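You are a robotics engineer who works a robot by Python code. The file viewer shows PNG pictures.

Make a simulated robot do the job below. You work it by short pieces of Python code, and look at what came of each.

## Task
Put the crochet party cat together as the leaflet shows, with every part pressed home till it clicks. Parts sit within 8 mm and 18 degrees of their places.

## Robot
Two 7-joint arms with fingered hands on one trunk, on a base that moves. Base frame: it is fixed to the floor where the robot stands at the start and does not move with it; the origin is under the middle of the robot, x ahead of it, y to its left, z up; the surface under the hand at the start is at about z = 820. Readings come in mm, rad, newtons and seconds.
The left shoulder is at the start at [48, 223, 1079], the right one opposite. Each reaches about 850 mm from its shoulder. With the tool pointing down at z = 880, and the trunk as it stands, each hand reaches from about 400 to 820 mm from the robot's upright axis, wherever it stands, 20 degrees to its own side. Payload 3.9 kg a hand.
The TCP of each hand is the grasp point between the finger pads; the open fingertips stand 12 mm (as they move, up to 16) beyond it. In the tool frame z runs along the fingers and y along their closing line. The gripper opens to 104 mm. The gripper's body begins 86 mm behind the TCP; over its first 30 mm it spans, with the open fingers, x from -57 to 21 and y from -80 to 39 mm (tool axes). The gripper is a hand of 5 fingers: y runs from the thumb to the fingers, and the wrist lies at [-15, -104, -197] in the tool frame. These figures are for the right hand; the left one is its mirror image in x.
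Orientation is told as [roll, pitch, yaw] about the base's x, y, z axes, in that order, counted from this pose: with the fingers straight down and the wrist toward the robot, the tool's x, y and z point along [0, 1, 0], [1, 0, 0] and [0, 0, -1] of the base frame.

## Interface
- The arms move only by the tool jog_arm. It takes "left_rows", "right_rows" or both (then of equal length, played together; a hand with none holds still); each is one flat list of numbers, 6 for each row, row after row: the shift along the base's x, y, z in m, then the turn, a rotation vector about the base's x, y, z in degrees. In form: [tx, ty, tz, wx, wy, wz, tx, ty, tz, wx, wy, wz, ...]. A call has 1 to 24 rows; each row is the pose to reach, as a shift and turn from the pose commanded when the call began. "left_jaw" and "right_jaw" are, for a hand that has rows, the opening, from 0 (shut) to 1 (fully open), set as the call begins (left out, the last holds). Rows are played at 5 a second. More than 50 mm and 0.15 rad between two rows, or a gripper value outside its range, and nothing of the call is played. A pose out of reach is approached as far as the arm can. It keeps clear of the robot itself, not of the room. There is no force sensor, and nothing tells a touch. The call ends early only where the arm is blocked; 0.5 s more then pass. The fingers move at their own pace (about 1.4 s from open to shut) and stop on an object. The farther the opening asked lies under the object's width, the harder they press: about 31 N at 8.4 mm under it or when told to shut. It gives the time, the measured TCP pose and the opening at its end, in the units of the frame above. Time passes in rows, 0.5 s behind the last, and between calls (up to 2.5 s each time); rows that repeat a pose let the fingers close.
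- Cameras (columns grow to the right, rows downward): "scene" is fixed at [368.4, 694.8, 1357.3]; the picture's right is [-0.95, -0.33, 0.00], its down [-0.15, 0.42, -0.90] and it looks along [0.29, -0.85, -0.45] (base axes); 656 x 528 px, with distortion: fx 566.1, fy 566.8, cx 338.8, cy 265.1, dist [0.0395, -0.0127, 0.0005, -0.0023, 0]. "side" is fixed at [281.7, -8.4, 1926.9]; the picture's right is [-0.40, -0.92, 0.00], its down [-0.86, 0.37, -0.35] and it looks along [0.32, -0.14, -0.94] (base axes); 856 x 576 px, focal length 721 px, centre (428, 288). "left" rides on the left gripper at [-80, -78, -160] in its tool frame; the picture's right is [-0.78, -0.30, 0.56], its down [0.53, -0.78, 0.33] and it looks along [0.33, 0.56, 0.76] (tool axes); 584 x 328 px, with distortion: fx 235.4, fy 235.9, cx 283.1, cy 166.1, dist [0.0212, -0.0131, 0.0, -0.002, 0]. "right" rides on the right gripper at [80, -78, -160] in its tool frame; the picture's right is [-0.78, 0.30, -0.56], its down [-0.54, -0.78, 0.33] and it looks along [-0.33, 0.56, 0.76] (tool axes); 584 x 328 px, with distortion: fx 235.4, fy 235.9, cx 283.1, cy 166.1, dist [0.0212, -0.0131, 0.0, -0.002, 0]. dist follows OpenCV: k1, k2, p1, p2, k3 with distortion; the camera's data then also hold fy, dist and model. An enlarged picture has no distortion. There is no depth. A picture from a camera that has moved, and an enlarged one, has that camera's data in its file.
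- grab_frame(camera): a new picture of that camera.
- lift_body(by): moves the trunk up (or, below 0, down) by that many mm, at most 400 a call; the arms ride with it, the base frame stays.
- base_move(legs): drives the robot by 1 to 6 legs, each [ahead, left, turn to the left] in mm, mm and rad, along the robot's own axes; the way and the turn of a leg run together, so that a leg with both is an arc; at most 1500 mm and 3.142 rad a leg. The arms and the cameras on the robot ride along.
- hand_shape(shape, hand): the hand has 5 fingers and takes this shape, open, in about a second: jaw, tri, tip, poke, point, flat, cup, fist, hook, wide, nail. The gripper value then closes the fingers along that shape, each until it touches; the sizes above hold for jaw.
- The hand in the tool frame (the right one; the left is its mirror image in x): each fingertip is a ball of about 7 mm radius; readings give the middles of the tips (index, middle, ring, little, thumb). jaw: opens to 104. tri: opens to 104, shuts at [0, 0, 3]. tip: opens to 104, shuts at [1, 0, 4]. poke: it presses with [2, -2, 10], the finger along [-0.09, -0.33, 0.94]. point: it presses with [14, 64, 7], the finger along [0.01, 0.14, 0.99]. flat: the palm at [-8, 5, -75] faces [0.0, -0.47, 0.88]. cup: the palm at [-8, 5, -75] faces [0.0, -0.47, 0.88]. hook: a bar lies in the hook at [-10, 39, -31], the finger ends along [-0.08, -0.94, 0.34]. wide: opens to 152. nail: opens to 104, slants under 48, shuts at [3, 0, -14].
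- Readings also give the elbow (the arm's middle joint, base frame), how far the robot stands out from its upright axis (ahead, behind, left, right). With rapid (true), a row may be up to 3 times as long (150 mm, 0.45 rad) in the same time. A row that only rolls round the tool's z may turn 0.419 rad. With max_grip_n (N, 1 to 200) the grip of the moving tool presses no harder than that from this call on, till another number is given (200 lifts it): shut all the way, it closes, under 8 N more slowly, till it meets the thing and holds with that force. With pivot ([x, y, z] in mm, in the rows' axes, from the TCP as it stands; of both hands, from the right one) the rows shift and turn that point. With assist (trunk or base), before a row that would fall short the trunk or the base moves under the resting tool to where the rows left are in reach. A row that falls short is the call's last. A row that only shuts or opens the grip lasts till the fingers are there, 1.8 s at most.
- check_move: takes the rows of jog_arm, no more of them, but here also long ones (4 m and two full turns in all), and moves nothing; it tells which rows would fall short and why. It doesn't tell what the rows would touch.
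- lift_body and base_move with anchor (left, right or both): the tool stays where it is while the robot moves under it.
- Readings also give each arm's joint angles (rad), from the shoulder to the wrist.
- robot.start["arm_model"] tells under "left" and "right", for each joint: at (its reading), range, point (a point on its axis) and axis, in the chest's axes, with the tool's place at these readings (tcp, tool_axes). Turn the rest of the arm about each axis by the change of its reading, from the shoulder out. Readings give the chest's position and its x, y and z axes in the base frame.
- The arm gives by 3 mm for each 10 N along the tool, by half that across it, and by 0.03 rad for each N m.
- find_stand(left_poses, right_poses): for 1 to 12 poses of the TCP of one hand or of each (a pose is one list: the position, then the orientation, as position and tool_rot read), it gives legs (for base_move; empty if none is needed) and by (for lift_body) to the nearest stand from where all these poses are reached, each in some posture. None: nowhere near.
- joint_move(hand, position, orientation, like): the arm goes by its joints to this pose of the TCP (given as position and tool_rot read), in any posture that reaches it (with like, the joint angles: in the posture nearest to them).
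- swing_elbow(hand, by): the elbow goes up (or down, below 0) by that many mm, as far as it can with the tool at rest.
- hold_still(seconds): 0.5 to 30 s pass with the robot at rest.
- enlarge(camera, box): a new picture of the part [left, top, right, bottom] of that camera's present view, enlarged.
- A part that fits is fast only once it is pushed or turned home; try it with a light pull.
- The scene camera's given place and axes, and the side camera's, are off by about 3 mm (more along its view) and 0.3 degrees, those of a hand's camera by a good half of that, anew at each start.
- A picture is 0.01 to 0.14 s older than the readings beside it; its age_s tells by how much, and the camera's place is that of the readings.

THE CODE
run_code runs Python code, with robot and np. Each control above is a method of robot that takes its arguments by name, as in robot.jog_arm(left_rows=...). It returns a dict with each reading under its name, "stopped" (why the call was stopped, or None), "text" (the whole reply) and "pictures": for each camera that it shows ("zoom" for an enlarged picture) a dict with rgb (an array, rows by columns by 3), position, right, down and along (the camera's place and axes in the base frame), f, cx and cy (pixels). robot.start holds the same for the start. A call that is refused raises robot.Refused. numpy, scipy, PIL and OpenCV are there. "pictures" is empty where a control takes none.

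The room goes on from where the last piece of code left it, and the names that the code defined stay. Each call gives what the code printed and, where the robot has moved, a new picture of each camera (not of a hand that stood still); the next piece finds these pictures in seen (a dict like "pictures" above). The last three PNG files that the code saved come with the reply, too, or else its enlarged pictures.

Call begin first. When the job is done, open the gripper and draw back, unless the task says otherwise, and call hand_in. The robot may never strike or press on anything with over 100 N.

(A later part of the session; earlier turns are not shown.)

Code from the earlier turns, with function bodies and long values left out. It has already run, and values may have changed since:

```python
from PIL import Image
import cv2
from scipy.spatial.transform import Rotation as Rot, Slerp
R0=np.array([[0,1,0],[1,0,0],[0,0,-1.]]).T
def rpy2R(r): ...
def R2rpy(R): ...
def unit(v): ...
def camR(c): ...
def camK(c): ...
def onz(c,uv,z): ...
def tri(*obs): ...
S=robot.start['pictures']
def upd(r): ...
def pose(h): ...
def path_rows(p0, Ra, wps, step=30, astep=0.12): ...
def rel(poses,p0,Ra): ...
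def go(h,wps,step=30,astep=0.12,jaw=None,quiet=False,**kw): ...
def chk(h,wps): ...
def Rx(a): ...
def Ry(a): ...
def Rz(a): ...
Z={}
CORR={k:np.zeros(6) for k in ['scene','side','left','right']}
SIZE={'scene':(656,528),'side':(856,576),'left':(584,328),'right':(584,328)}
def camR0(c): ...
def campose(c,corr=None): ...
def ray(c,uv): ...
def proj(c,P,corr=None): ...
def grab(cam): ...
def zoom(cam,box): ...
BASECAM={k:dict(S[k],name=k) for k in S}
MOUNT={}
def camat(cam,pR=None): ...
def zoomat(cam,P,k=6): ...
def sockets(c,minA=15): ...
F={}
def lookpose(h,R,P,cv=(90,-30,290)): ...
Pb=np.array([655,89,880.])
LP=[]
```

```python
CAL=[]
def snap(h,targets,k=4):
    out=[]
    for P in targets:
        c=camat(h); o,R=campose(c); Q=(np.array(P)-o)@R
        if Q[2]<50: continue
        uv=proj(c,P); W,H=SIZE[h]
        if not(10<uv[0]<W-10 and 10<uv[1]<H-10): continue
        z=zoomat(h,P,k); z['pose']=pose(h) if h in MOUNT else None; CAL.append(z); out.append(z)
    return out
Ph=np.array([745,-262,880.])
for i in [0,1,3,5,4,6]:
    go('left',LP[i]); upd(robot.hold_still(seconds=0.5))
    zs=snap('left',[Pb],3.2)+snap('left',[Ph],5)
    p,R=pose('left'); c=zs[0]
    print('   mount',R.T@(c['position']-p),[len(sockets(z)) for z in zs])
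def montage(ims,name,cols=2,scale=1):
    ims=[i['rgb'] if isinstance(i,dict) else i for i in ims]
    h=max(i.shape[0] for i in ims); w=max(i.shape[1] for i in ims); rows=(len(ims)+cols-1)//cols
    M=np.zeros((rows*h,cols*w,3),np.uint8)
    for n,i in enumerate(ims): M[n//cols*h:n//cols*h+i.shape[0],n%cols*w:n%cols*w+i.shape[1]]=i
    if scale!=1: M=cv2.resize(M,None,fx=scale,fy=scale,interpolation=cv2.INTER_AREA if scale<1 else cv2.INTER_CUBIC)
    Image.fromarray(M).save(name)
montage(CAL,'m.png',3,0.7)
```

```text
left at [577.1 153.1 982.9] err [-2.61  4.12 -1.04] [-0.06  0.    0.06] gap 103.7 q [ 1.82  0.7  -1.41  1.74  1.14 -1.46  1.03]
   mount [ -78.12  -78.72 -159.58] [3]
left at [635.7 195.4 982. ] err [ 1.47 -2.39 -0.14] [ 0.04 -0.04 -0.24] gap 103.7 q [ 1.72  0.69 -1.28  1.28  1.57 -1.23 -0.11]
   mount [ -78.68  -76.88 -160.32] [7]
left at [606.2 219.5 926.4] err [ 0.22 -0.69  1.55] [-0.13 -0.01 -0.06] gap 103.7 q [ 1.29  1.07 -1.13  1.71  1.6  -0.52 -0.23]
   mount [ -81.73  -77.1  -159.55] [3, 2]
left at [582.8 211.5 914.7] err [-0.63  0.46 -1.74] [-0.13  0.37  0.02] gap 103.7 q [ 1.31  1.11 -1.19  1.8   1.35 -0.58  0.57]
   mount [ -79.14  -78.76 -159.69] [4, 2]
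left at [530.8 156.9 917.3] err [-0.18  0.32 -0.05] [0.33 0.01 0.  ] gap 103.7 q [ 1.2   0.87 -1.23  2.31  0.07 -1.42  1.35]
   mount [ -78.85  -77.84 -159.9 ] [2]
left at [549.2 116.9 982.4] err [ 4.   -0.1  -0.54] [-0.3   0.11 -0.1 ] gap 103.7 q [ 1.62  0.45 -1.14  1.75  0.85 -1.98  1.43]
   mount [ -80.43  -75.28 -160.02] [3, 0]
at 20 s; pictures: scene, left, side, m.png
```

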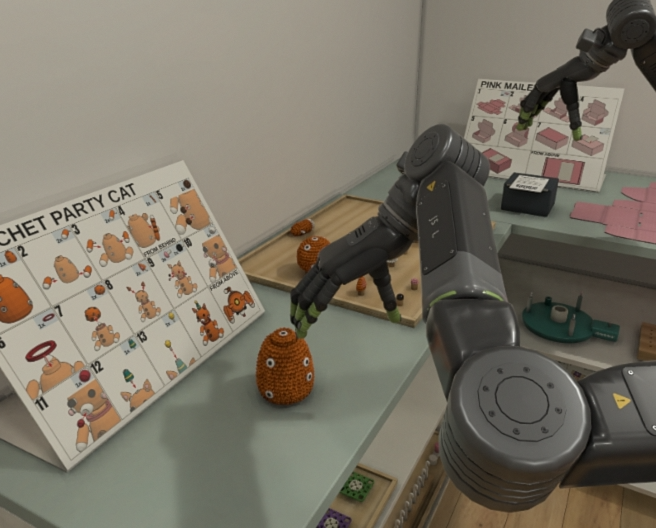

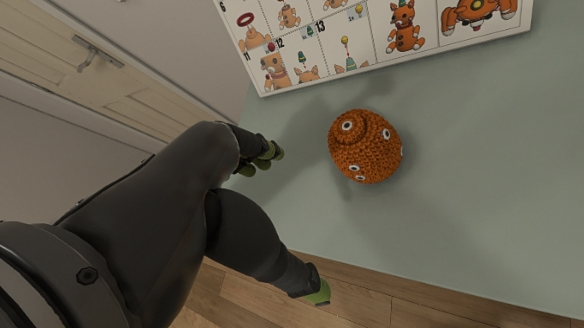

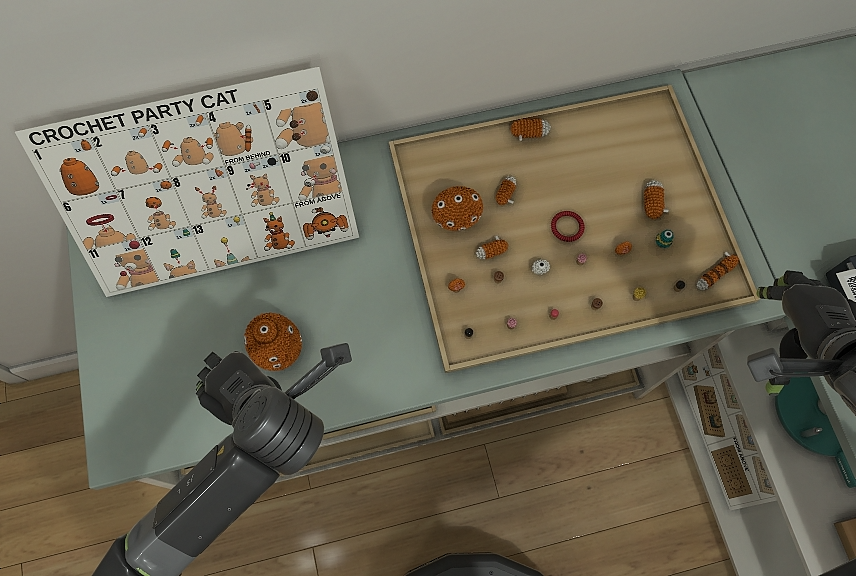

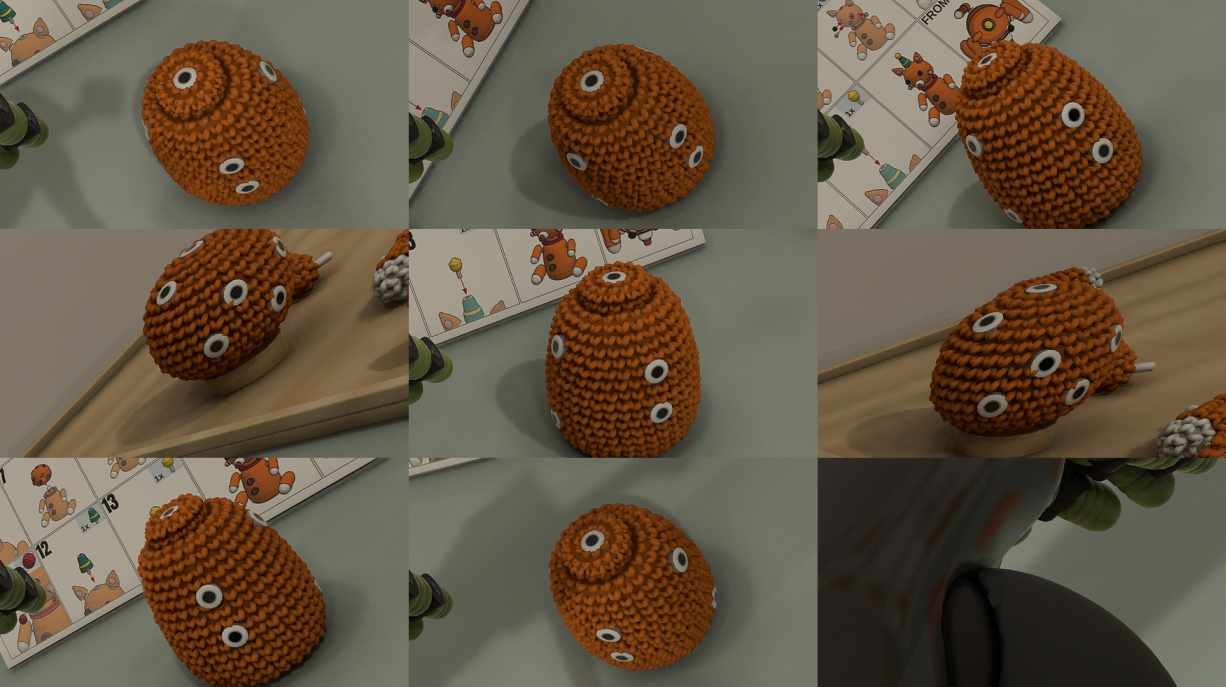

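```python
go('left',([400,300,1020],R0))
RP=[]
for P,R in [(Ph,R0),(Ph,Rz(40)@R0),(Ph,Rz(30)@Ry(-30)@R0),(Ph,Rz(-20)@Ry(-30)@R0),(Pb,Rz(10)@Ry(-30)@R0),(Pb,Rz(50)@Ry(-30)@R0),(Pb,Rz(50)@Rx(20)@Ry(-20)@R0),(Pb,Rz(60)@R0),(Pb,Rz(20)@R0)]:
    p,_=lookpose('right',R,P,(90,-30,320)); RP.append((p,R)); print(p,chk('right',(p,R)).split('\n')[0])
```

```text
left at [ 405.   299.6 1019.2] err [-5.   0.4  0.8] [ 0.29 -0.11 -0.11] gap 103.7 q [ 1.78  1.34 -1.1   2.27  1.42 -1.58  0.9 ]
[ 649.56 -320.28 1002.6 ] every row is in reach
[ 709.36 -367.99 1002.6 ] right hand would fall short: row 1 (row 1: the arm is stretched; short by 13.0 mm and 0.035 rad; no clear posture reaches the last pose from here; it does with the base 100.0 mm ahead and 0.0 to the left; it does with the tool turned by [-0.052, -0.524, 0.0] rad about the base axes; with assist the robot looks for a place from which the rows are in reach)
[ 649.48 -384.45  938.45] every row is in reach
[ 589.8  -267.53  938.45] every row is in reach
[523.36   6.61 938.45] every row is in reach
[607.12 -58.73 938.45] every row is in reach
[633.99 -65.17 937.65] every row is in reach
[ 657.76  -22.79 1002.6 ] every row is in reach
[ 585.25    1.59 1002.6 ] every row is in reach
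at 22 s; pictures: scene, left, side
```

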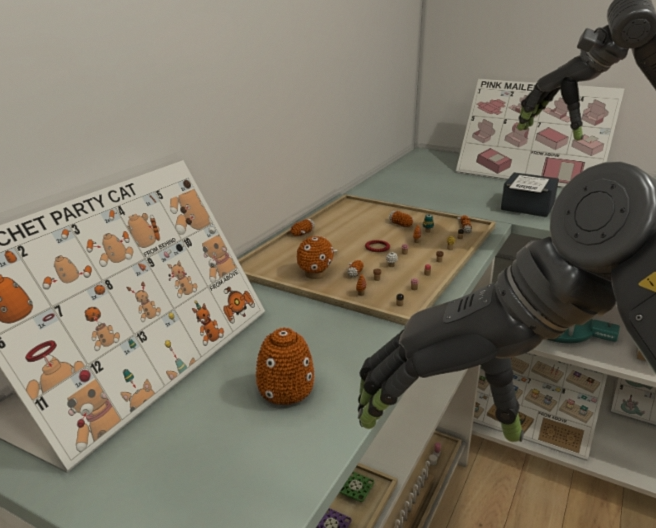

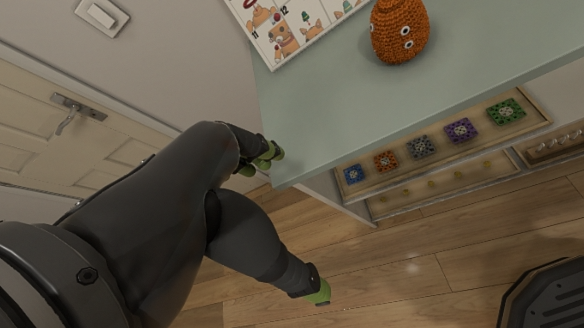

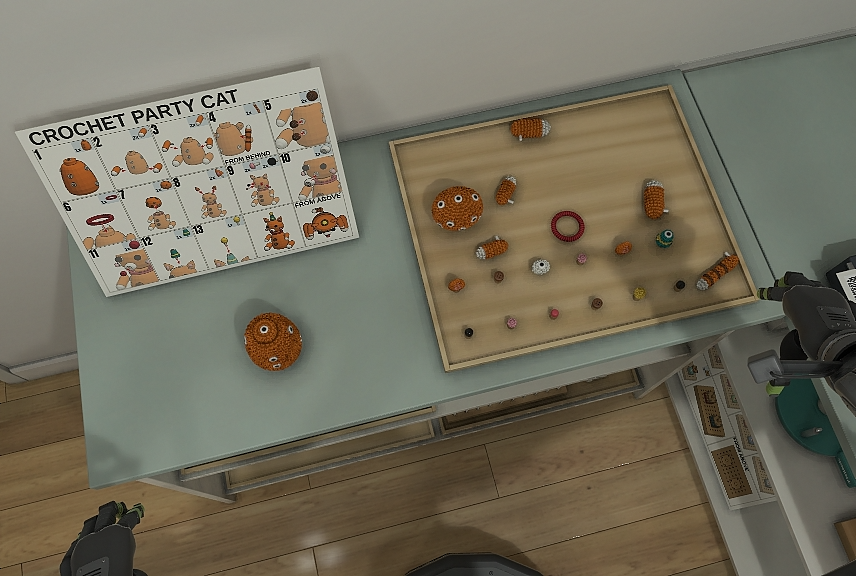

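```python
n0=len(CAL)
for i in [0,2,3,4,5,6,7,8]:
    go('right',RP[i]); upd(robot.hold_still(seconds=0.5))
    zs=snap('right',[Ph if i<4 else Pb],3.5)
    p,R=pose('right'); c=zs[0]
    print('   mount',R.T@(c['position']-p),[len(sockets(z)) for z in zs])
montage(CAL[n0:],'m.png',3,0.7)
```

```text
right at [ 652.2 -322.4  998.7] err [-2.64  2.12  3.9 ] [0.23 0.06 0.  ] gap 103.6 q [ 1.5   0.72 -0.79  1.31  0.95 -1.54  0.36]
   mount [  79.46  -79.14 -160.1 ] [3]
right at [ 650.4 -383.1  941.1] err [-0.92 -1.35 -2.65] [-0.05 -0.2   0.06] gap 103.6 q [ 0.99  0.97 -0.46  1.34  1.62 -0.88 -0.58]
   mount [  79.98  -78.26 -160.66] [4]
right at [ 589.4 -269.1  940. ] err [ 0.4   1.57 -1.55] [ 0.02 -0.1   0.14] gap 103.6 q [ 0.93  0.71 -0.65  2.07  0.08 -1.58  0.98]
   mount [  78.56  -79.52 -160.8 ] [3]
right at [525.2   8.2 939.6] err [-1.84 -1.59 -1.15] [0.31 0.54 0.09] gap 103.6 q [ 1.03  0.26 -0.97  2.12  0.01 -1.62  0.91]
   mount [  79.31  -77.69 -159.7 ] [3]
right at [606.8 -58.6 937.9] err [ 0.32 -0.13  0.55] [ 0.1  -0.02 -0.45] gap 103.6 q [ 1.17  0.64 -0.86  1.69  1.26 -0.79 -0.09]
   mount [  80.26  -79.4  -160.92] [4]
right at [632.3 -63.9 938.6] err [ 1.69 -1.27 -0.95] [-0.41 -0.24  0.12] gap 103.6 q [ 1.29  0.51 -0.83  1.29  1.59 -1.04 -0.18]
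   mount [  78.54  -80.15 -160.92] [4]
right at [ 657.5  -26.4 1003.2] err [ 0.26  3.61 -0.6 ] [ 0.09  0.15 -0.1 ] gap 103.6 q [ 1.7   0.18 -1.02  0.86  1.46 -1.39 -0.42]
   mount [  80.46  -78.68 -160.79] [4]
right at [ 584.     1.9 1002. ] err [ 1.25 -0.31  0.6 ] [0.19 0.31 0.18] gap 103.6 q [ 1.7   0.3  -1.19  1.49  1.07 -1.5   0.76]
   mount [  79.5   -78.22 -160.  ] [3]
at 44 s; pictures: scene, right, side, m.png
```

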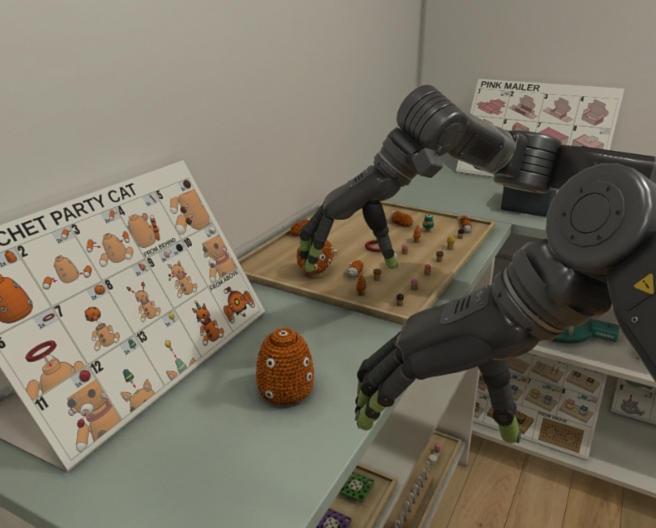

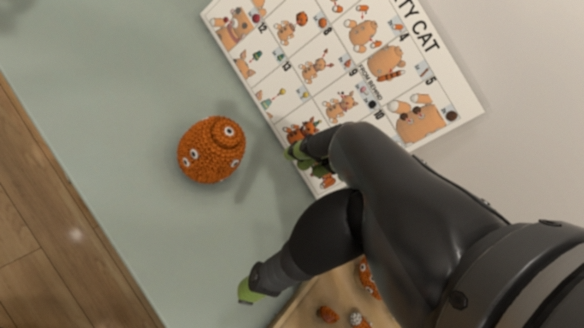

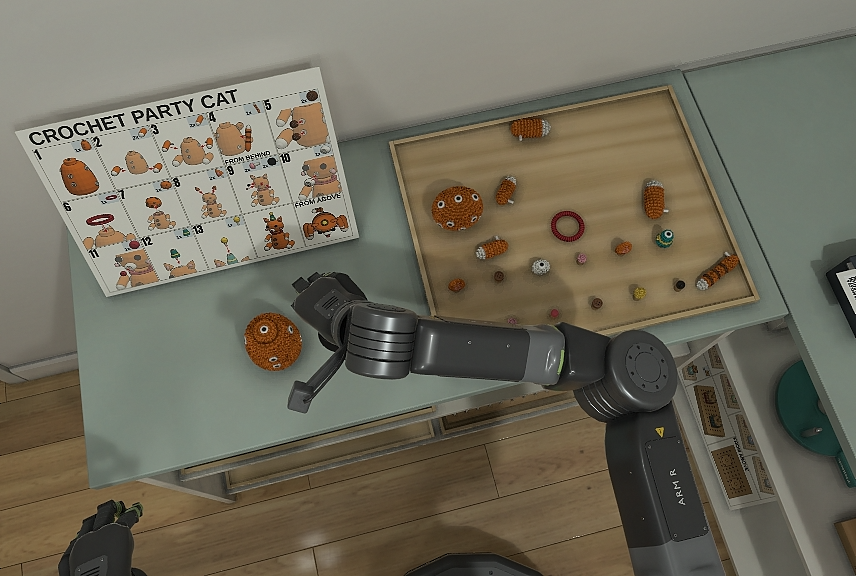

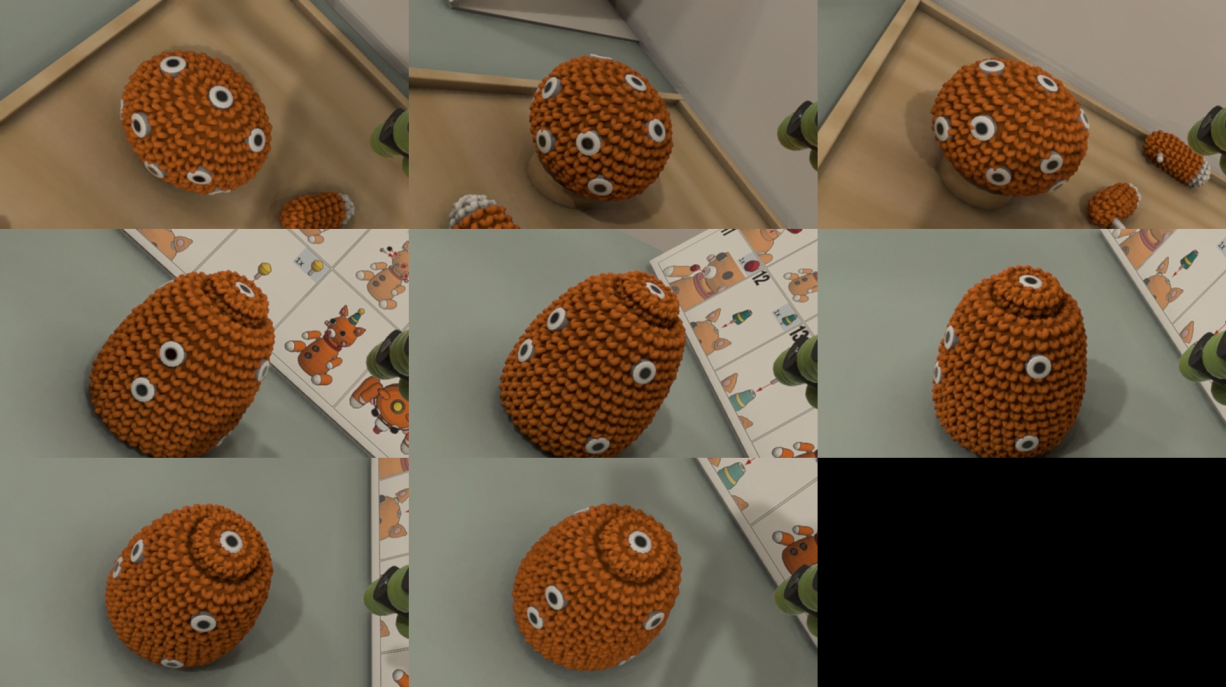

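```python
from scipy import ndimage as ndi
from scipy.optimize import least_squares
def sockets(c,minA=20,up=2):
    im=c['rgb'].astype(np.float32)
    g=cv2.resize(im[...,2]*0.6+im[...,1]*0.4,None,fx=up,fy=up,interpolation=cv2.INTER_CUBIC)
    imu=cv2.resize(im,None,fx=up,fy=up,interpolation=cv2.INTER_CUBIC)
    out=[]
    for thr in (95,80,110,68):
        m=g>thr
        holes=ndi.binary_fill_holes(m)&~m
        n,lab,st,cen=cv2.connectedComponentsWithStats(holes.astype(np.uint8),connectivity=4)
        for i in range(1,n):
            x,y,w,h,A=st[i]
            if A<minA*up*up or A>5000*up*up: continue
            sub=lab[y:y+h,x:x+w]==i
            col=imu[y:y+h,x:x+w][sub].mean(0)
            if col[0]-col[2]>28 or col.mean()>85: continue
            ys,xs=np.nonzero(sub); C=np.cov(np.array([xs,ys])); ev,evec=np.linalg.eigh(C)
            a,b=2*np.sqrt(ev[1]),2*np.sqrt(max(ev[0],1e-3))
            if abs(A/(np.pi*a*b)-1)>0.02 or b/a<0.25: continue
            uv=(np.array([xs.mean()+x,ys.mean()+y])+0.5)/up-0.5
            if any(np.linalg.norm(uv-o[0])<6 for o in out): continue
            out.append((uv,a/up,b/up,evec[:,1]))
    return out
PICS=CAL+[Z[k] for k in ['b1','b2','b3','s1','c1']]
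DET=[sockets(c) for c in PICS]
print([len(d) for d in DET])
F['armN']=np.array([654.5,53,889]);F['legY']=np.array([667,128,843]);F['legN']=np.array([653,46,843])
F['earN']=np.array([744,-291,897]);F['eyeN']=np.array([715,-277,878]);F['muz']=np.array([714,-257,862]);F['chkY']=np.array([733,-229,860]);F['chkN']=np.array([722,-291,860])
def draw(c,pts=None,det=None,col=(0,255,0)):
    im=np.ascontiguousarray(c['rgb']).copy()
    for d in det or []: cv2.circle(im,tuple(int(round(x)) for x in d[0]),2,(0,255,255),-1)
    for k,P in (pts or {}).items():
        o,R=campose(c)
        if ((P-o)@R)[2]<20: continue
        uv=proj(c,P)
        if np.abs(uv).max()<3000:
            u=tuple(int(round(x)) for x in uv); cv2.drawMarker(im,u,col,cv2.MARKER_CROSS,9,1); cv2.putText(im,str(k),(u[0]+6,u[1]-6),0,0.4,col,1)
    return im
montage([draw(c,F,d) for c,d in zip(CAL[n0:n0+6],DET[n0:])],'m.png',2)
```

```text
[4, 4, 6, 4, 4, 3, 3, 4, 0, 5, 6, 6, 4, 7, 4, 4, 4, 5, 4, 3, 7, 5]
at 44 s; pictures: m.png
```

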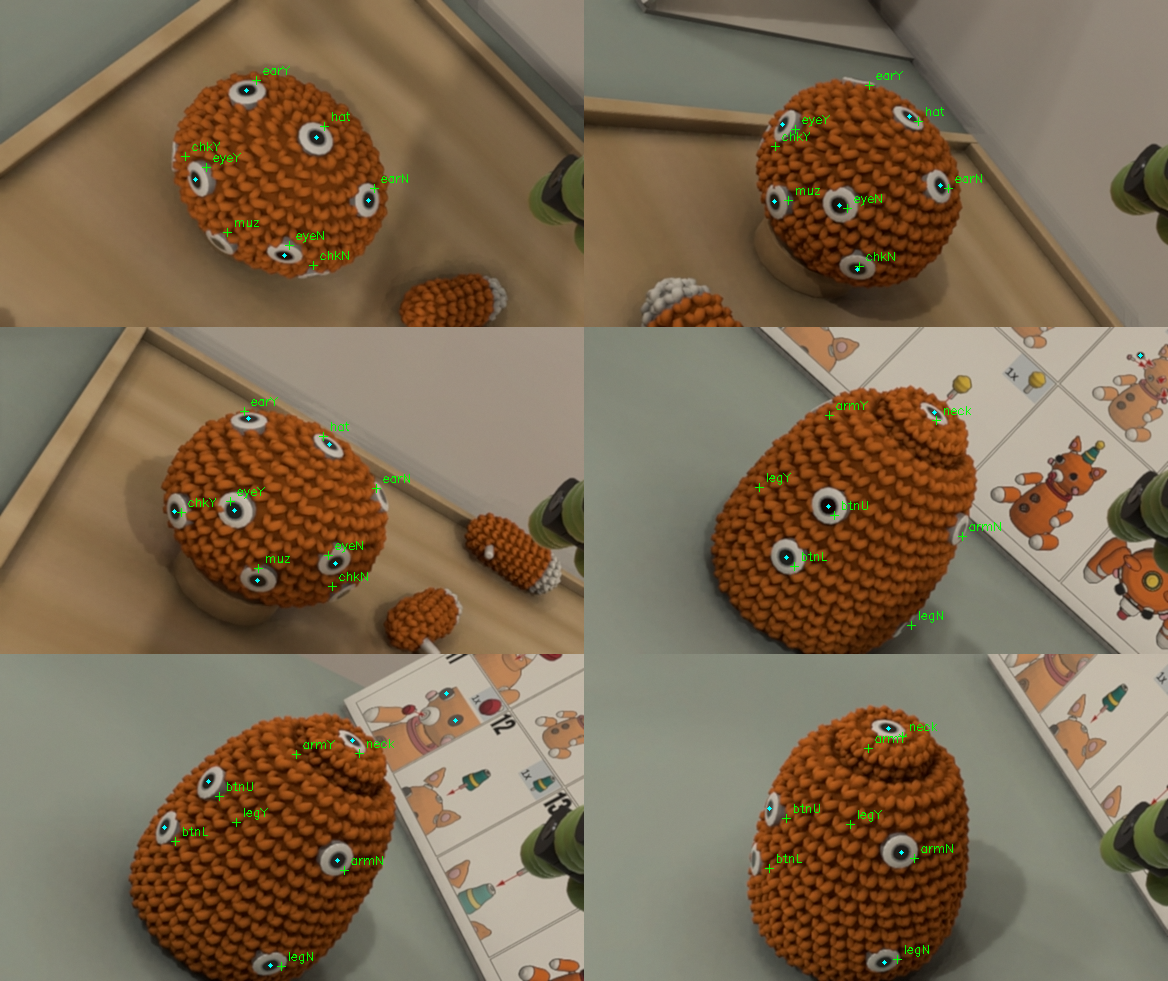

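```python
cb=np.array([660,87,870.]); chd=np.array([749,-263,872.])
def nrm(k): return unit(F[k]-(cb if F[k][1]>-100 else chd))
def assoc(c,det,F,tol=8):
    o,R=campose(c); out=[]
    for d in det:
        best=None
        for k,P in F.items():
            if nrm(k)@unit(o-P)<0.0: continue
            z=((P-o)@R)[2]
            if z<20: continue
            e=np.linalg.norm(proj(c,P)-d[0])*z/c['f']
            if e<tol and (best is None or e<best[0]): best=(e,k)
        if best: out.append((best[1],d[0]))
    return out
OBS=[(c,k,uv) for c,d in zip(PICS,DET) for k,uv in assoc(c,d,F)]
print(len(OBS))
def BA(OBS,F,verbose=True):
    keys=sorted({k for _,k,_ in OBS}); cams=list(CORR)
    def unpack(x):
        corr={n:x[6*i:6*i+6]*np.array([1,1,1,1e-3,1e-3,1e-3]) for i,n in enumerate(cams)}
        return corr,{k:x[24+3*i:27+3*i] for i,k in enumerate(keys)}
    def res(x):
        corr,P=unpack(x); r=[]
        for c,k,uv in OBS:
            z=np.linalg.norm(P[k]-c['position'])
            r+=list((proj(c,P[k],corr)-uv)*z/c['f']/0.3)
        for i,n in enumerate(cams):
            s=0.6 if n in MOUNT else 1
            r+=list(x[6*i:6*i+6]/np.array([3,3,5,5,5,5])/s)
        return np.array(r)
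    x0=np.concatenate([np.zeros(24)]+[F[k] for k in keys])
    s=least_squares(res,x0,loss='soft_l1'); corr,P=unpack(s.x)
    r=s.fun[:2*len(OBS)].reshape(-1,2)*0.3
    if verbose:
        for n in cams: print(n,s.x[6*cams.index(n):6*cams.index(n)+6])
        last=None
        for (c,k,uv),e in zip(OBS,r):
            if c is not last: print('\n',c['name'],end=' '); last=c
            print(k,np.round(e,1),end=' ')
        print('\nrms',np.sqrt((r**2).mean()))
    return corr,P
corr,P=BA(OBS,F)
for k in P: print(k,P[k])
```

```text
81
scene [ 0.02  0.5  -3.45  0.52  6.77 -1.  ]
side [ 0.02  0.81 -2.99 -4.21  1.35  0.83]
left [-1.02  0.9   2.27 -1.57 -0.97 -4.51]
right [-1.18 -0.19  1.42  1.48 -0.45 -0.63]

 left armN [0.2 0.1] neck [0.1 0.1] btnU [0.  0.1] btnL [0.1 0.2] 
 left neck [ 1.7 -0.4] btnU [ 1.7 -0.5] btnL [ 1.9 -0.5] armY [ 1.9 -0.4] 
 left neck [-1.6  0.2] btnU [-1.6  0.2] armY [-1.4  0.2] btnL [-1.6  0.2] 
 left chkY [ 0.  -0.1] 
 left neck [-0.4 -0.2] armY [-0.1 -0.2] btnU [-0.4 -0.3] btnL [-0.4 -0.3] 
 left neck [ 0.3 -0.2] btnU [ 0.3 -0. ] btnL [0.3 0.1] 
 left neck [-0.   0.4] armN [-0.   0.6] btnU [-0.2  0.5] 
 right earY [0.1 0.3] hat [0.  0.3] earN [-0.1  0.2] eyeN [-0.   0.4] eyeY [-0.   0.3] 
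 right hat [0.1 0. ] earN [ 0.1 -0. ] eyeN [0.1 0. ] muz [0.1 0.1] eyeY [0.1 0. ] chkN [ 0. -0.] 
 right earY [-0.3 -0.3] hat [-0.2 -0.2] chkY [-0.  0.] eyeN [-0.2 -0.2] eyeY [-0.3 -0.2] muz [-0.2 -0.1] 
 right neck [0.  1.2] btnU [-0.   1.5] btnL [-0.1  1.7] 
 right neck [-0.1  0. ] btnU [ 0.1 -0.1] btnL [ 0.  -0.3] armN [-0. -0.] legN [-0. -0.] 
 right neck [-0.  0.] btnU [-0. -0.] armN [ 0.1 -0.1] legN [0. 0.] 
 right neck [-0. -0.] btnU [-0.2  0. ] armN [0.1 0.1] 
 right neck [-0.  -0.4] btnU [ 0.2 -0.3] btnL [ 0.1 -0.2] armN [ 0.1 -0.4] 
 scene neck [-0.2 -0. ] btnU [-0. -0.] armY [0.1 0.1] btnL [ 0.1 -0. ] legY [ 0. -0.] 
 side armN [ 0.  -0.1] neck [-0.1  0. ] btnU [0.1 0.1] 
 left btnU [-0.1  0.1] btnL [-0.1  0.1] armY [0.1 0.1] 
 side earN [-0.2 -0. ] hat [-0.  0.] earY [ 0.1 -0. ] eyeN [-0.  0.] eyeY [ 0. -0.] muz [0.1 0.1] 
 scene hat [ 0. -0.] earY [ 0. -0.] eyeY [ 0. -0.] muz [ 0.1 -0. ] chkY [-0.1  0.1] 
rms 0.46397262462722383
armN [648.56  54.52 892.2 ]
armY [659.6  124.29 892.15]
btnL [612.69  96.07 860.52]
btnU [616.98  95.43 884.42]
chkN [ 712.28 -293.64  865.53]
chkY [ 729.13 -224.83  862.05]
earN [ 736.59 -289.72  899.25]
earY [ 746.86 -233.7   899.16]
eyeN [ 708.67 -276.03  880.6 ]
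eyeY [ 715.89 -236.67  880.61]
hat [ 741.63 -261.71  906.78]
legN [647.03  47.12 843.16]
legY [660.39 131.75 843.77]
muz [ 707.98 -255.61  861.57]
neck [654.22  89.54 920.57]
at 44 s; pictures: none, as the robot has not moved
```

```python
def campose(c,corr=None):
    R=camR0(c); p=np.array(c['position'],float)
    k=(corr or CORR).get(c.get('name'))
    if k is not None: p,R=p+R@k[:3], R@Rot.from_rotvec(k[3:6]).as_matrix()
    if c.get('adj') is not None: a=c['adj']; p,R=p+a[:3],Rot.from_rotvec(a[3:]).as_matrix()@R
    return p,R
def BA(OBS,F):
    keys=sorted({k for _,k,_ in OBS}); cams=list(CORR)
    pk=sorted({tuple(c['position']) for c,_,_ in OBS if c['name'] in MOUNT})
    cs=[]
    for c,_,_ in OBS:
        if not any(c is d for d in cs): cs.append(c)
    grp=[(c,camR0(c),[keys.index(k) for d,k,_ in OBS if d is c],np.array([uv for d,k,uv in OBS if d is c])) for c in cs]
    sc=np.array([1,1,1,1e-3,1e-3,1e-3]); n1=24+3*len(keys)
    def res(x):
        P=x[24:n1].reshape(-1,3); r=[]
        for c,R,ids,uv in grp:
            k=x[6*cams.index(c['name']):][:6]*sc
            p=c['position']+R@k[:3]; R2=R@Rot.from_rotvec(k[3:]).as_matrix()
            if c['name'] in MOUNT:
                a=x[n1+6*pk.index(tuple(c['position'])):][:6]*sc; p=p+a[:3]; R2=Rot.from_rotvec(a[3:]).as_matrix()@R2
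            Q=(P[ids]-p)@R2
            r+=list(((Q[:,:2]/Q[:,2:]*c['f']+[c['cx'],c['cy']]-uv)*Q[:,2:]/c['f']/0.1).ravel())
        for i,n in enumerate(cams): r+=list(x[6*i:6*i+6]/np.array([2.5,2.5,4,4,4,4])/(0.6 if n in MOUNT else 1))
        r+=list((x[n1:].reshape(-1,6)/np.array([.7,.7,.7,2,2,2])).ravel())
        return np.array(r)
    x0=np.concatenate([np.zeros(24)]+[F[k] for k in keys]+[np.zeros(6*len(pk))])
    s=least_squares(res,x0)
    cov=np.linalg.inv(s.jac.T@s.jac); sd=np.sqrt(np.diag(cov))
    for i,n in enumerate(cams): print(n,s.x[6*i:6*i+6],sd[6*i:6*i+6])
    print('rms',np.sqrt((s.fun[:2*len(OBS)]**2).mean())*0.1,'adj rms',np.sqrt((s.x[n1:].reshape(-1,6)**2).mean(0)))
    return {n:s.x[6*i:6*i+6]*sc for i,n in enumerate(cams)},{k:s.x[24+3*i:27+3*i] for i,k in enumerate(keys)}
corr,P=BA(OBS,P)
CORR.update(corr); F.update(P)
for k in P: print(k,P[k])
go('right',([480,-300,1050],R0))
c=grab('side'); c2=grab('scene')
LC=[tri((c,a),(c2,b)) for a,b in [((358.5,237),(266,313)),((106,296),(68,471)),((318.5,67),(184,161))]]
print(LC)
```

```text
code17:30: RuntimeWarning: invalid value encountered in sqrt
  cov=np.linalg.inv(s.jac.T@s.jac); sd=np.sqrt(np.diag(cov))
scene [ 1.73 -1.05 -2.65 -0.47  4.57  1.27] [1.22 1.26 1.86 1.32 1.33 1.81]
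side [ 0.68  1.   -2.5  -3.21  0.87  0.11] [2.   1.99 1.72 1.81 1.79 1.25]
left [-1.2   0.26  2.64  1.03 -0.52 -0.08] [0.72 0.68 0.76 1.53 1.54 1.4 ]
right [-0.53 -0.38  1.72  0.86 -0.3  -0.56] [0.74 0.8  0.75 1.86 1.81 1.42]
rms 0.02161823833814187 adj rms [0.45 0.41 0.3  0.62 0.69 0.51]
armN [648.81  53.98 892.95]
armY [660.26 123.59 892.98]
btnL [613.36  95.55 861.09]
btnU [617.47  94.88 885.06]
chkN [13122.27  4731.21 -8633.85]
chkY [ 729.7  -224.7   862.73]
earN [ 737.35 -290.2   899.55]
earY [ 747.63 -234.    899.51]
eyeN [ 709.59 -276.41  880.78]
eyeY [ 716.76 -237.03  880.85]
hat [ 742.49 -262.09  907.06]
legN [647.48  46.84 843.91]
legY [715.99  25.96 748.6 ]
muz [ 708.98 -255.94  861.75]
neck [654.54  88.82 921.23]
right at [ 484.3 -300.2 1050.8] err [-4.3  0.2 -0.8] [-0.23 -0.11  0.  ] gap 103.6 q [ 1.68  1.1  -0.95  1.97  1.31 -1.68  0.76]
[(array([ 779.05, -100.23,  821.75]), [2.35, 2.35]), (array([844.88, 314.57, 823.54]), [1.38, 1.38]), (array([ 926.63, -122.88, 1084.05]), [1.17, 1.17])]
at 47 s; pictures: scene, right, side
```

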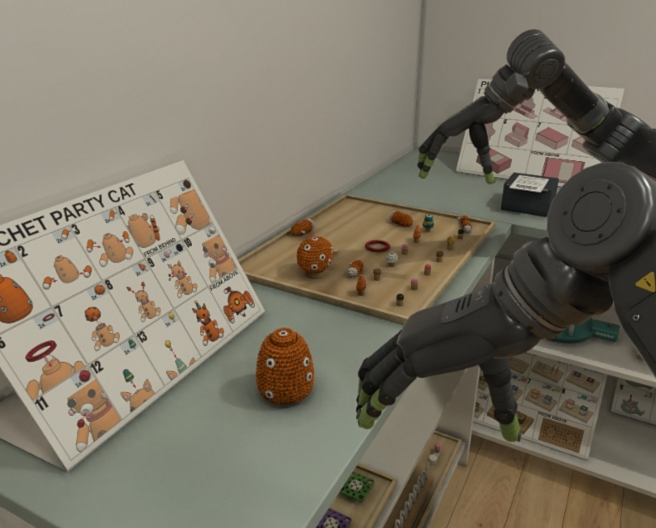

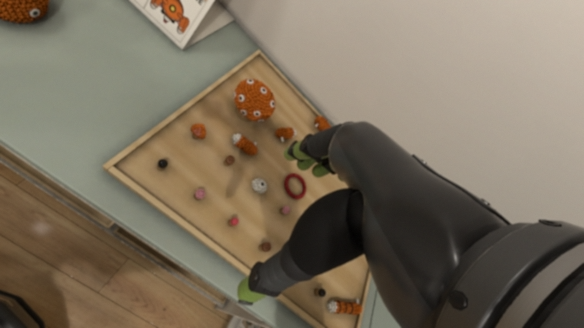

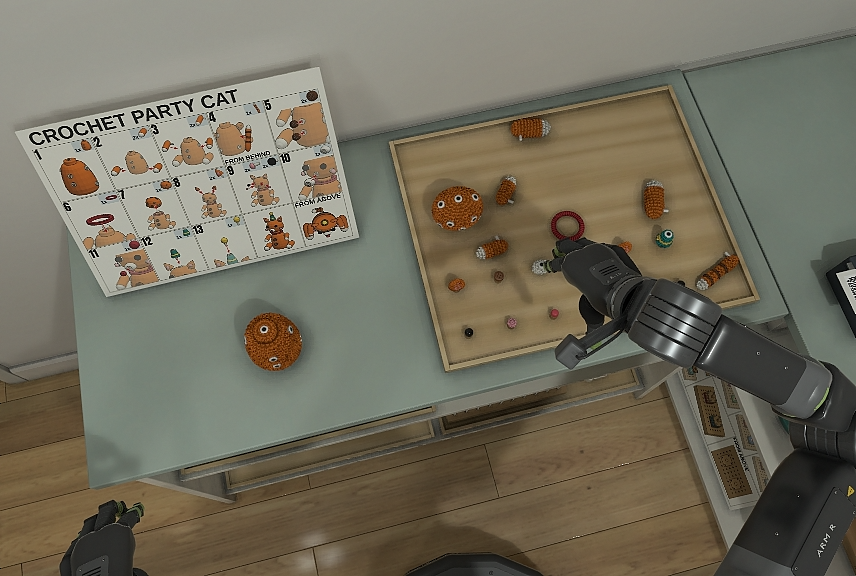

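```python
def mirror(P,a,b):
    n=unit(a-b); m=(a+b)/2; return P-2*((P-m)@n)*n
F['legY']=mirror(F['legN'],F['armY'],F['armN']); F['chkN']=mirror(F['chkY'],F['earY'],F['earN'])
def ellC(c,P,n,r):
    e1=unit(np.cross(n,[0.3,0.2,0.9])); e2=np.cross(n,e1)
    J=np.array([proj(c,P+e1*0.1)-proj(c,P),proj(c,P+e2*0.1)-proj(c,P)]).T*10*r
    from scipy.linalg import sqrtm
    return np.real(sqrtm(J@J.T))
NRM={}
for k in F:
    ob=[]
    for c,det in zip(PICS,DET):
        for kk,uv in assoc(c,det,F,4):
            if kk==k:
                d=[d for d in det if d[0] is uv][0]; v=d[3]; w=np.array([-v[1],v[0]])
                ob.append((c,d[1]*np.outer(v,v)+d[2]*np.outer(w,w)))
    def res(x):
        n=np.array([np.cos(x[1])*np.cos(x[0]),np.cos(x[1])*np.sin(x[0]),np.sin(x[1])]) if k not in('neck','hat') else unit([x[0],x[1],1])
        return np.concatenate([(ellC(c,F[k],n,x[2])-M).ravel() for c,M in ob]),n
    n0_=nrm(k); x0=[np.arctan2(n0_[1],n0_[0]),np.arcsin(n0_[2]),3] if k not in('neck','hat') else [0,0,3]
    s=least_squares(lambda x:res(x)[0],x0,loss='soft_l1',f_scale=0.3); NRM[k]=res(s.x)[1]
    print(k,len(ob),'az,el',np.degrees(s.x[:2]),'r',round(s.x[2],2),NRM[k],'rms',np.sqrt((s.fun**2).mean()).round(2))
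A_,B_,C_=LC[0][0],LC[1][0],LC[2][0]
ex=unit(A_-B_); ey=unit((A_-C_)-((A_-C_)@ex)*ex); Wl=np.linalg.norm(A_-B_); Hl=(A_-C_)@ey; O_=A_-Wl*ex-Hl*ey
print(Wl,Hl,(A_-C_)@ex)
def rect(x0,y0,x1,y1,s=8,cam='side'):
    Pc=O_+ex*(x0+x1)/2+ey*(y0+y1)/2
    c=zoomat(cam,Pc,6)
    src=proj(c,[O_+ex*x+ey*y for x,y in [(x0,y0),(x1,y0),(x1,y1),(x0,y1)]]).astype(np.float32)
    w,h=int((x1-x0)*s),int((y1-y0)*s)
    Hm=cv2.getPerspectiveTransform(src,np.float32([[0,0],[w,0],[w,h],[0,h]]))
    return cv2.warpPerspective(c['rgb'],Hm,(w,h),flags=cv2.INTER_CUBIC)
def cell(i,j,s=7): return rect(6+i*80.5,36+j*84,6+i*80.5+86,36+j*84+92,s)
L={n:cell((n-1)%5,(n-1)//5) for n in (2,3,4,5,6,7,14,15)}
montage([L[14],L[15]],'a.png');montage([L[3],L[4]],'b.png');montage([L[5],L[7]],'c.png')
```

```text
neck 13 az,el [0.76 0.73] r 3.09 [0.01 0.01 1.  ] rms 0.27
btnU 14 az,el [170.49  12.01] r 3.27 [-0.96  0.16  0.21] rms 0.33
btnL 12 az,el [170.32   6.28] r 3.34 [-0.98  0.17  0.11] rms 0.3
armY 5 az,el [79.56 19.76] r 3.58 [0.17 0.93 0.34] rms 0.37
hat 5 az,el [ 1.28 -0.11] r 3.07 [ 0.02 -0.    1.  ] rms 0.1
earY 6 az,el [76.11 58.11] r 3.2 [0.13 0.51 0.85] rms 0.45
eyeY 7 az,el [144.31   7.14] r 3.11 [-0.81  0.58  0.12] rms 0.26
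armN 7 az,el [-99.75  20.24] r 3.4 [-0.16 -0.92  0.35] rms 0.16
legY 2 az,el [ 79.83 181.07] r 3.29 [-0.18 -0.98 -0.02] rms 0.31
legN 2 az,el [-99.27 181.24] r 3.31 [ 0.16  0.99 -0.02] rms 0.04
earN 3 az,el [-100.37  239.43] r 3.17 [ 0.09  0.5  -0.86] rms 0.1
eyeN 4 az,el [-166.63    7.12] r 3.41 [-0.97 -0.23  0.12] rms 0.22
muz 6 az,el [169.5   -8.44] r 3.5 [-0.97  0.18 -0.15] rms 0.24
chkY 3 az,el [119.86  -8.29] r 3.49 [-0.49  0.86 -0.14] rms 0.37
chkN 1 az,el [-139.92   -9.02] r 3.35 [-0.76 -0.64 -0.16] rms 0.0
419.99651520659694 301.8127344187633 1.8757424566622845
at 47 s; pictures: a.png, b.png, c.png
```

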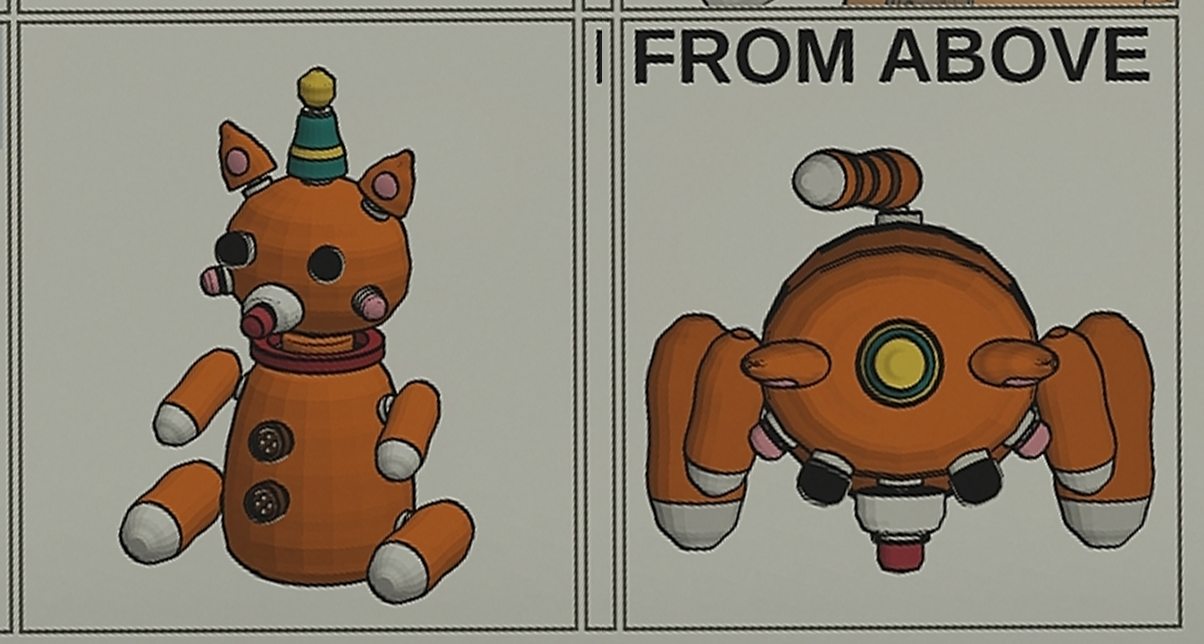

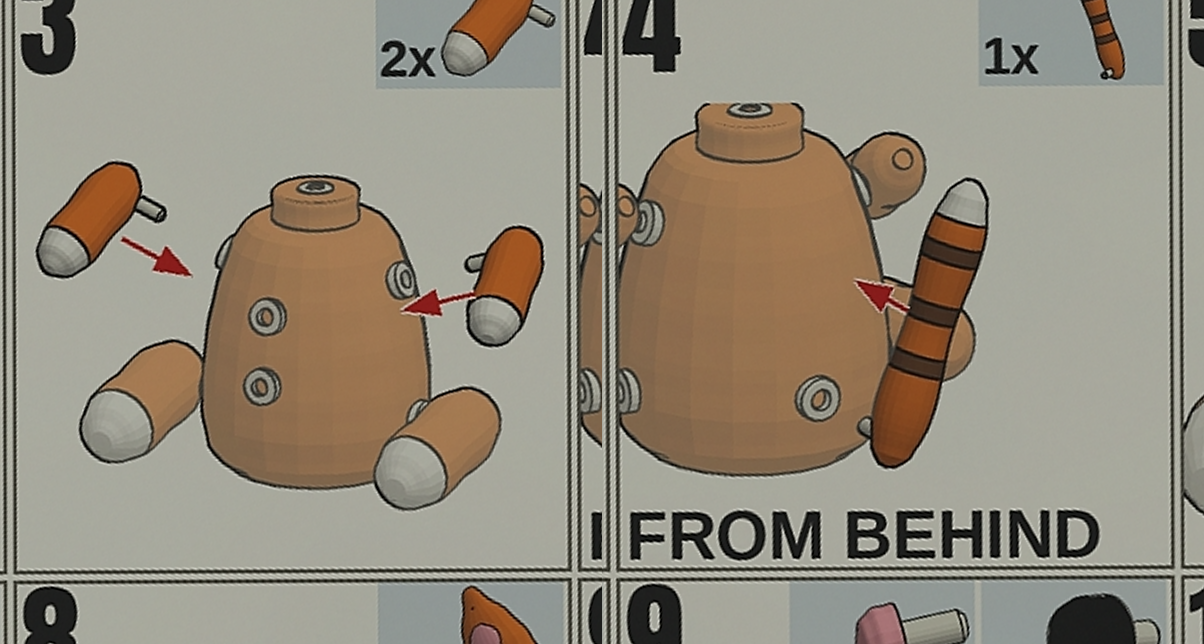

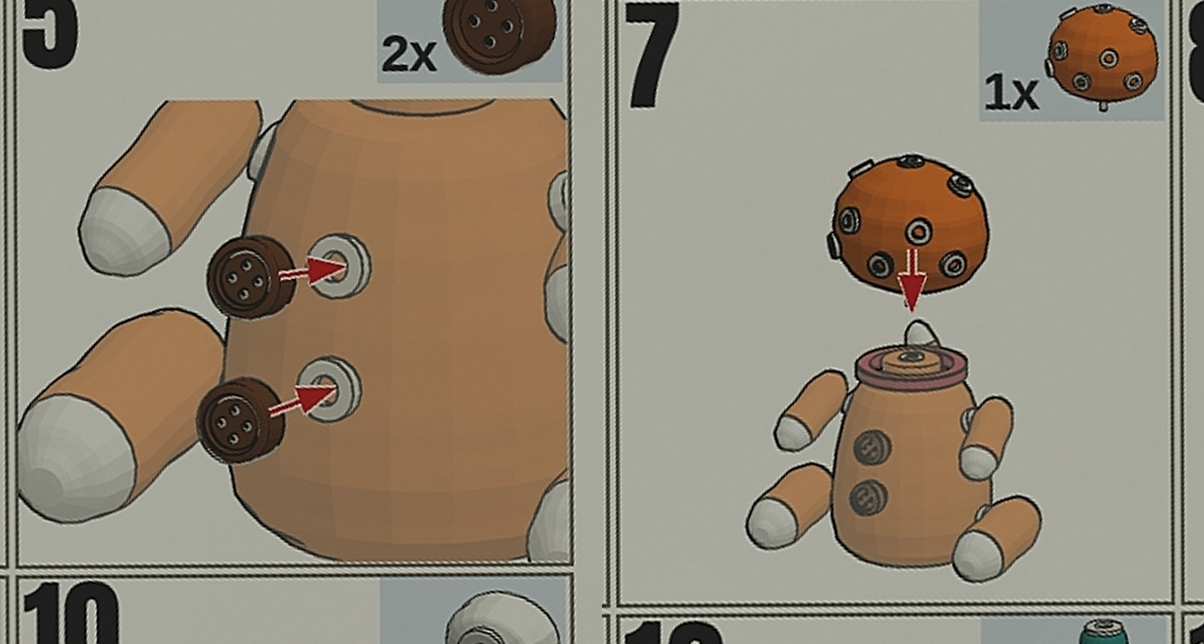

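```python
go('left',([330,380,950],Rz(20)@R0))
go('right',([540,-40,960],R0))
ims=[];ims2=[]
for sh in ['jaw','tri','tip','nail']:
    upd(robot.hand_shape(shape=sh,hand='right'))
    r=upd(robot.jog_arm(right_rows=[0]*6,right_jaw=0.3))
    print(sh,r['right_finger_gap'],r['right_fingertips'])
    p,R=pose('right')
    ims.append(zoomat('scene',p+[-20,0,50],3.2)); ims2.append(grab('right'))
montage(ims,'a.png'); montage(ims2,'b.png')
```

```text
left at [327.9 381.7 949.6] err [ 2.1 -1.7  0.4] [ 0.11 -0.14  0.06] gap 103.7 q [ 1.64  1.8  -1.19  2.51  1.27 -1.44  1.08]
right at [537.7 -40.3 960.2] err [ 2.3  0.3 -0.2] [0.   0.06 0.11] gap 103.6 q [ 1.65  0.41 -1.25  1.78  0.95 -1.69  1.23]
jaw 30.1 [[5.7, 21.8, 4.2], [-11.2, 23.2, 4.5], [-26.9, 23.0, 0.7], [-43.4, 25.2, -11.9], [-0.3, -23.4, 2.9]]
tri 30.2 [[8.2, 21.1, 3.1], [-8.8, 21.2, 4.7], [-24.8, -6.6, -56.7], [-37.3, -8.3, -61.9], [-0.5, -20.2, 1.7]]
tip 32.5 [[0.1, 22.1, 3.8], [-8.6, -2.9, -46.7], [-24.6, -5.9, -54.6], [-36.0, -8.0, -61.4], [-0.4, -23.6, 4.1]]
nail 30.7 [[2.0, 21.7, -14.2], [-8.6, -2.9, -46.7], [-24.6, -5.9, -54.6], [-35.6, -7.6, -61.4], [1.5, -22.8, -15.1]]
at 63 s; pictures: scene, right, left, side, a.png, b.png
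```

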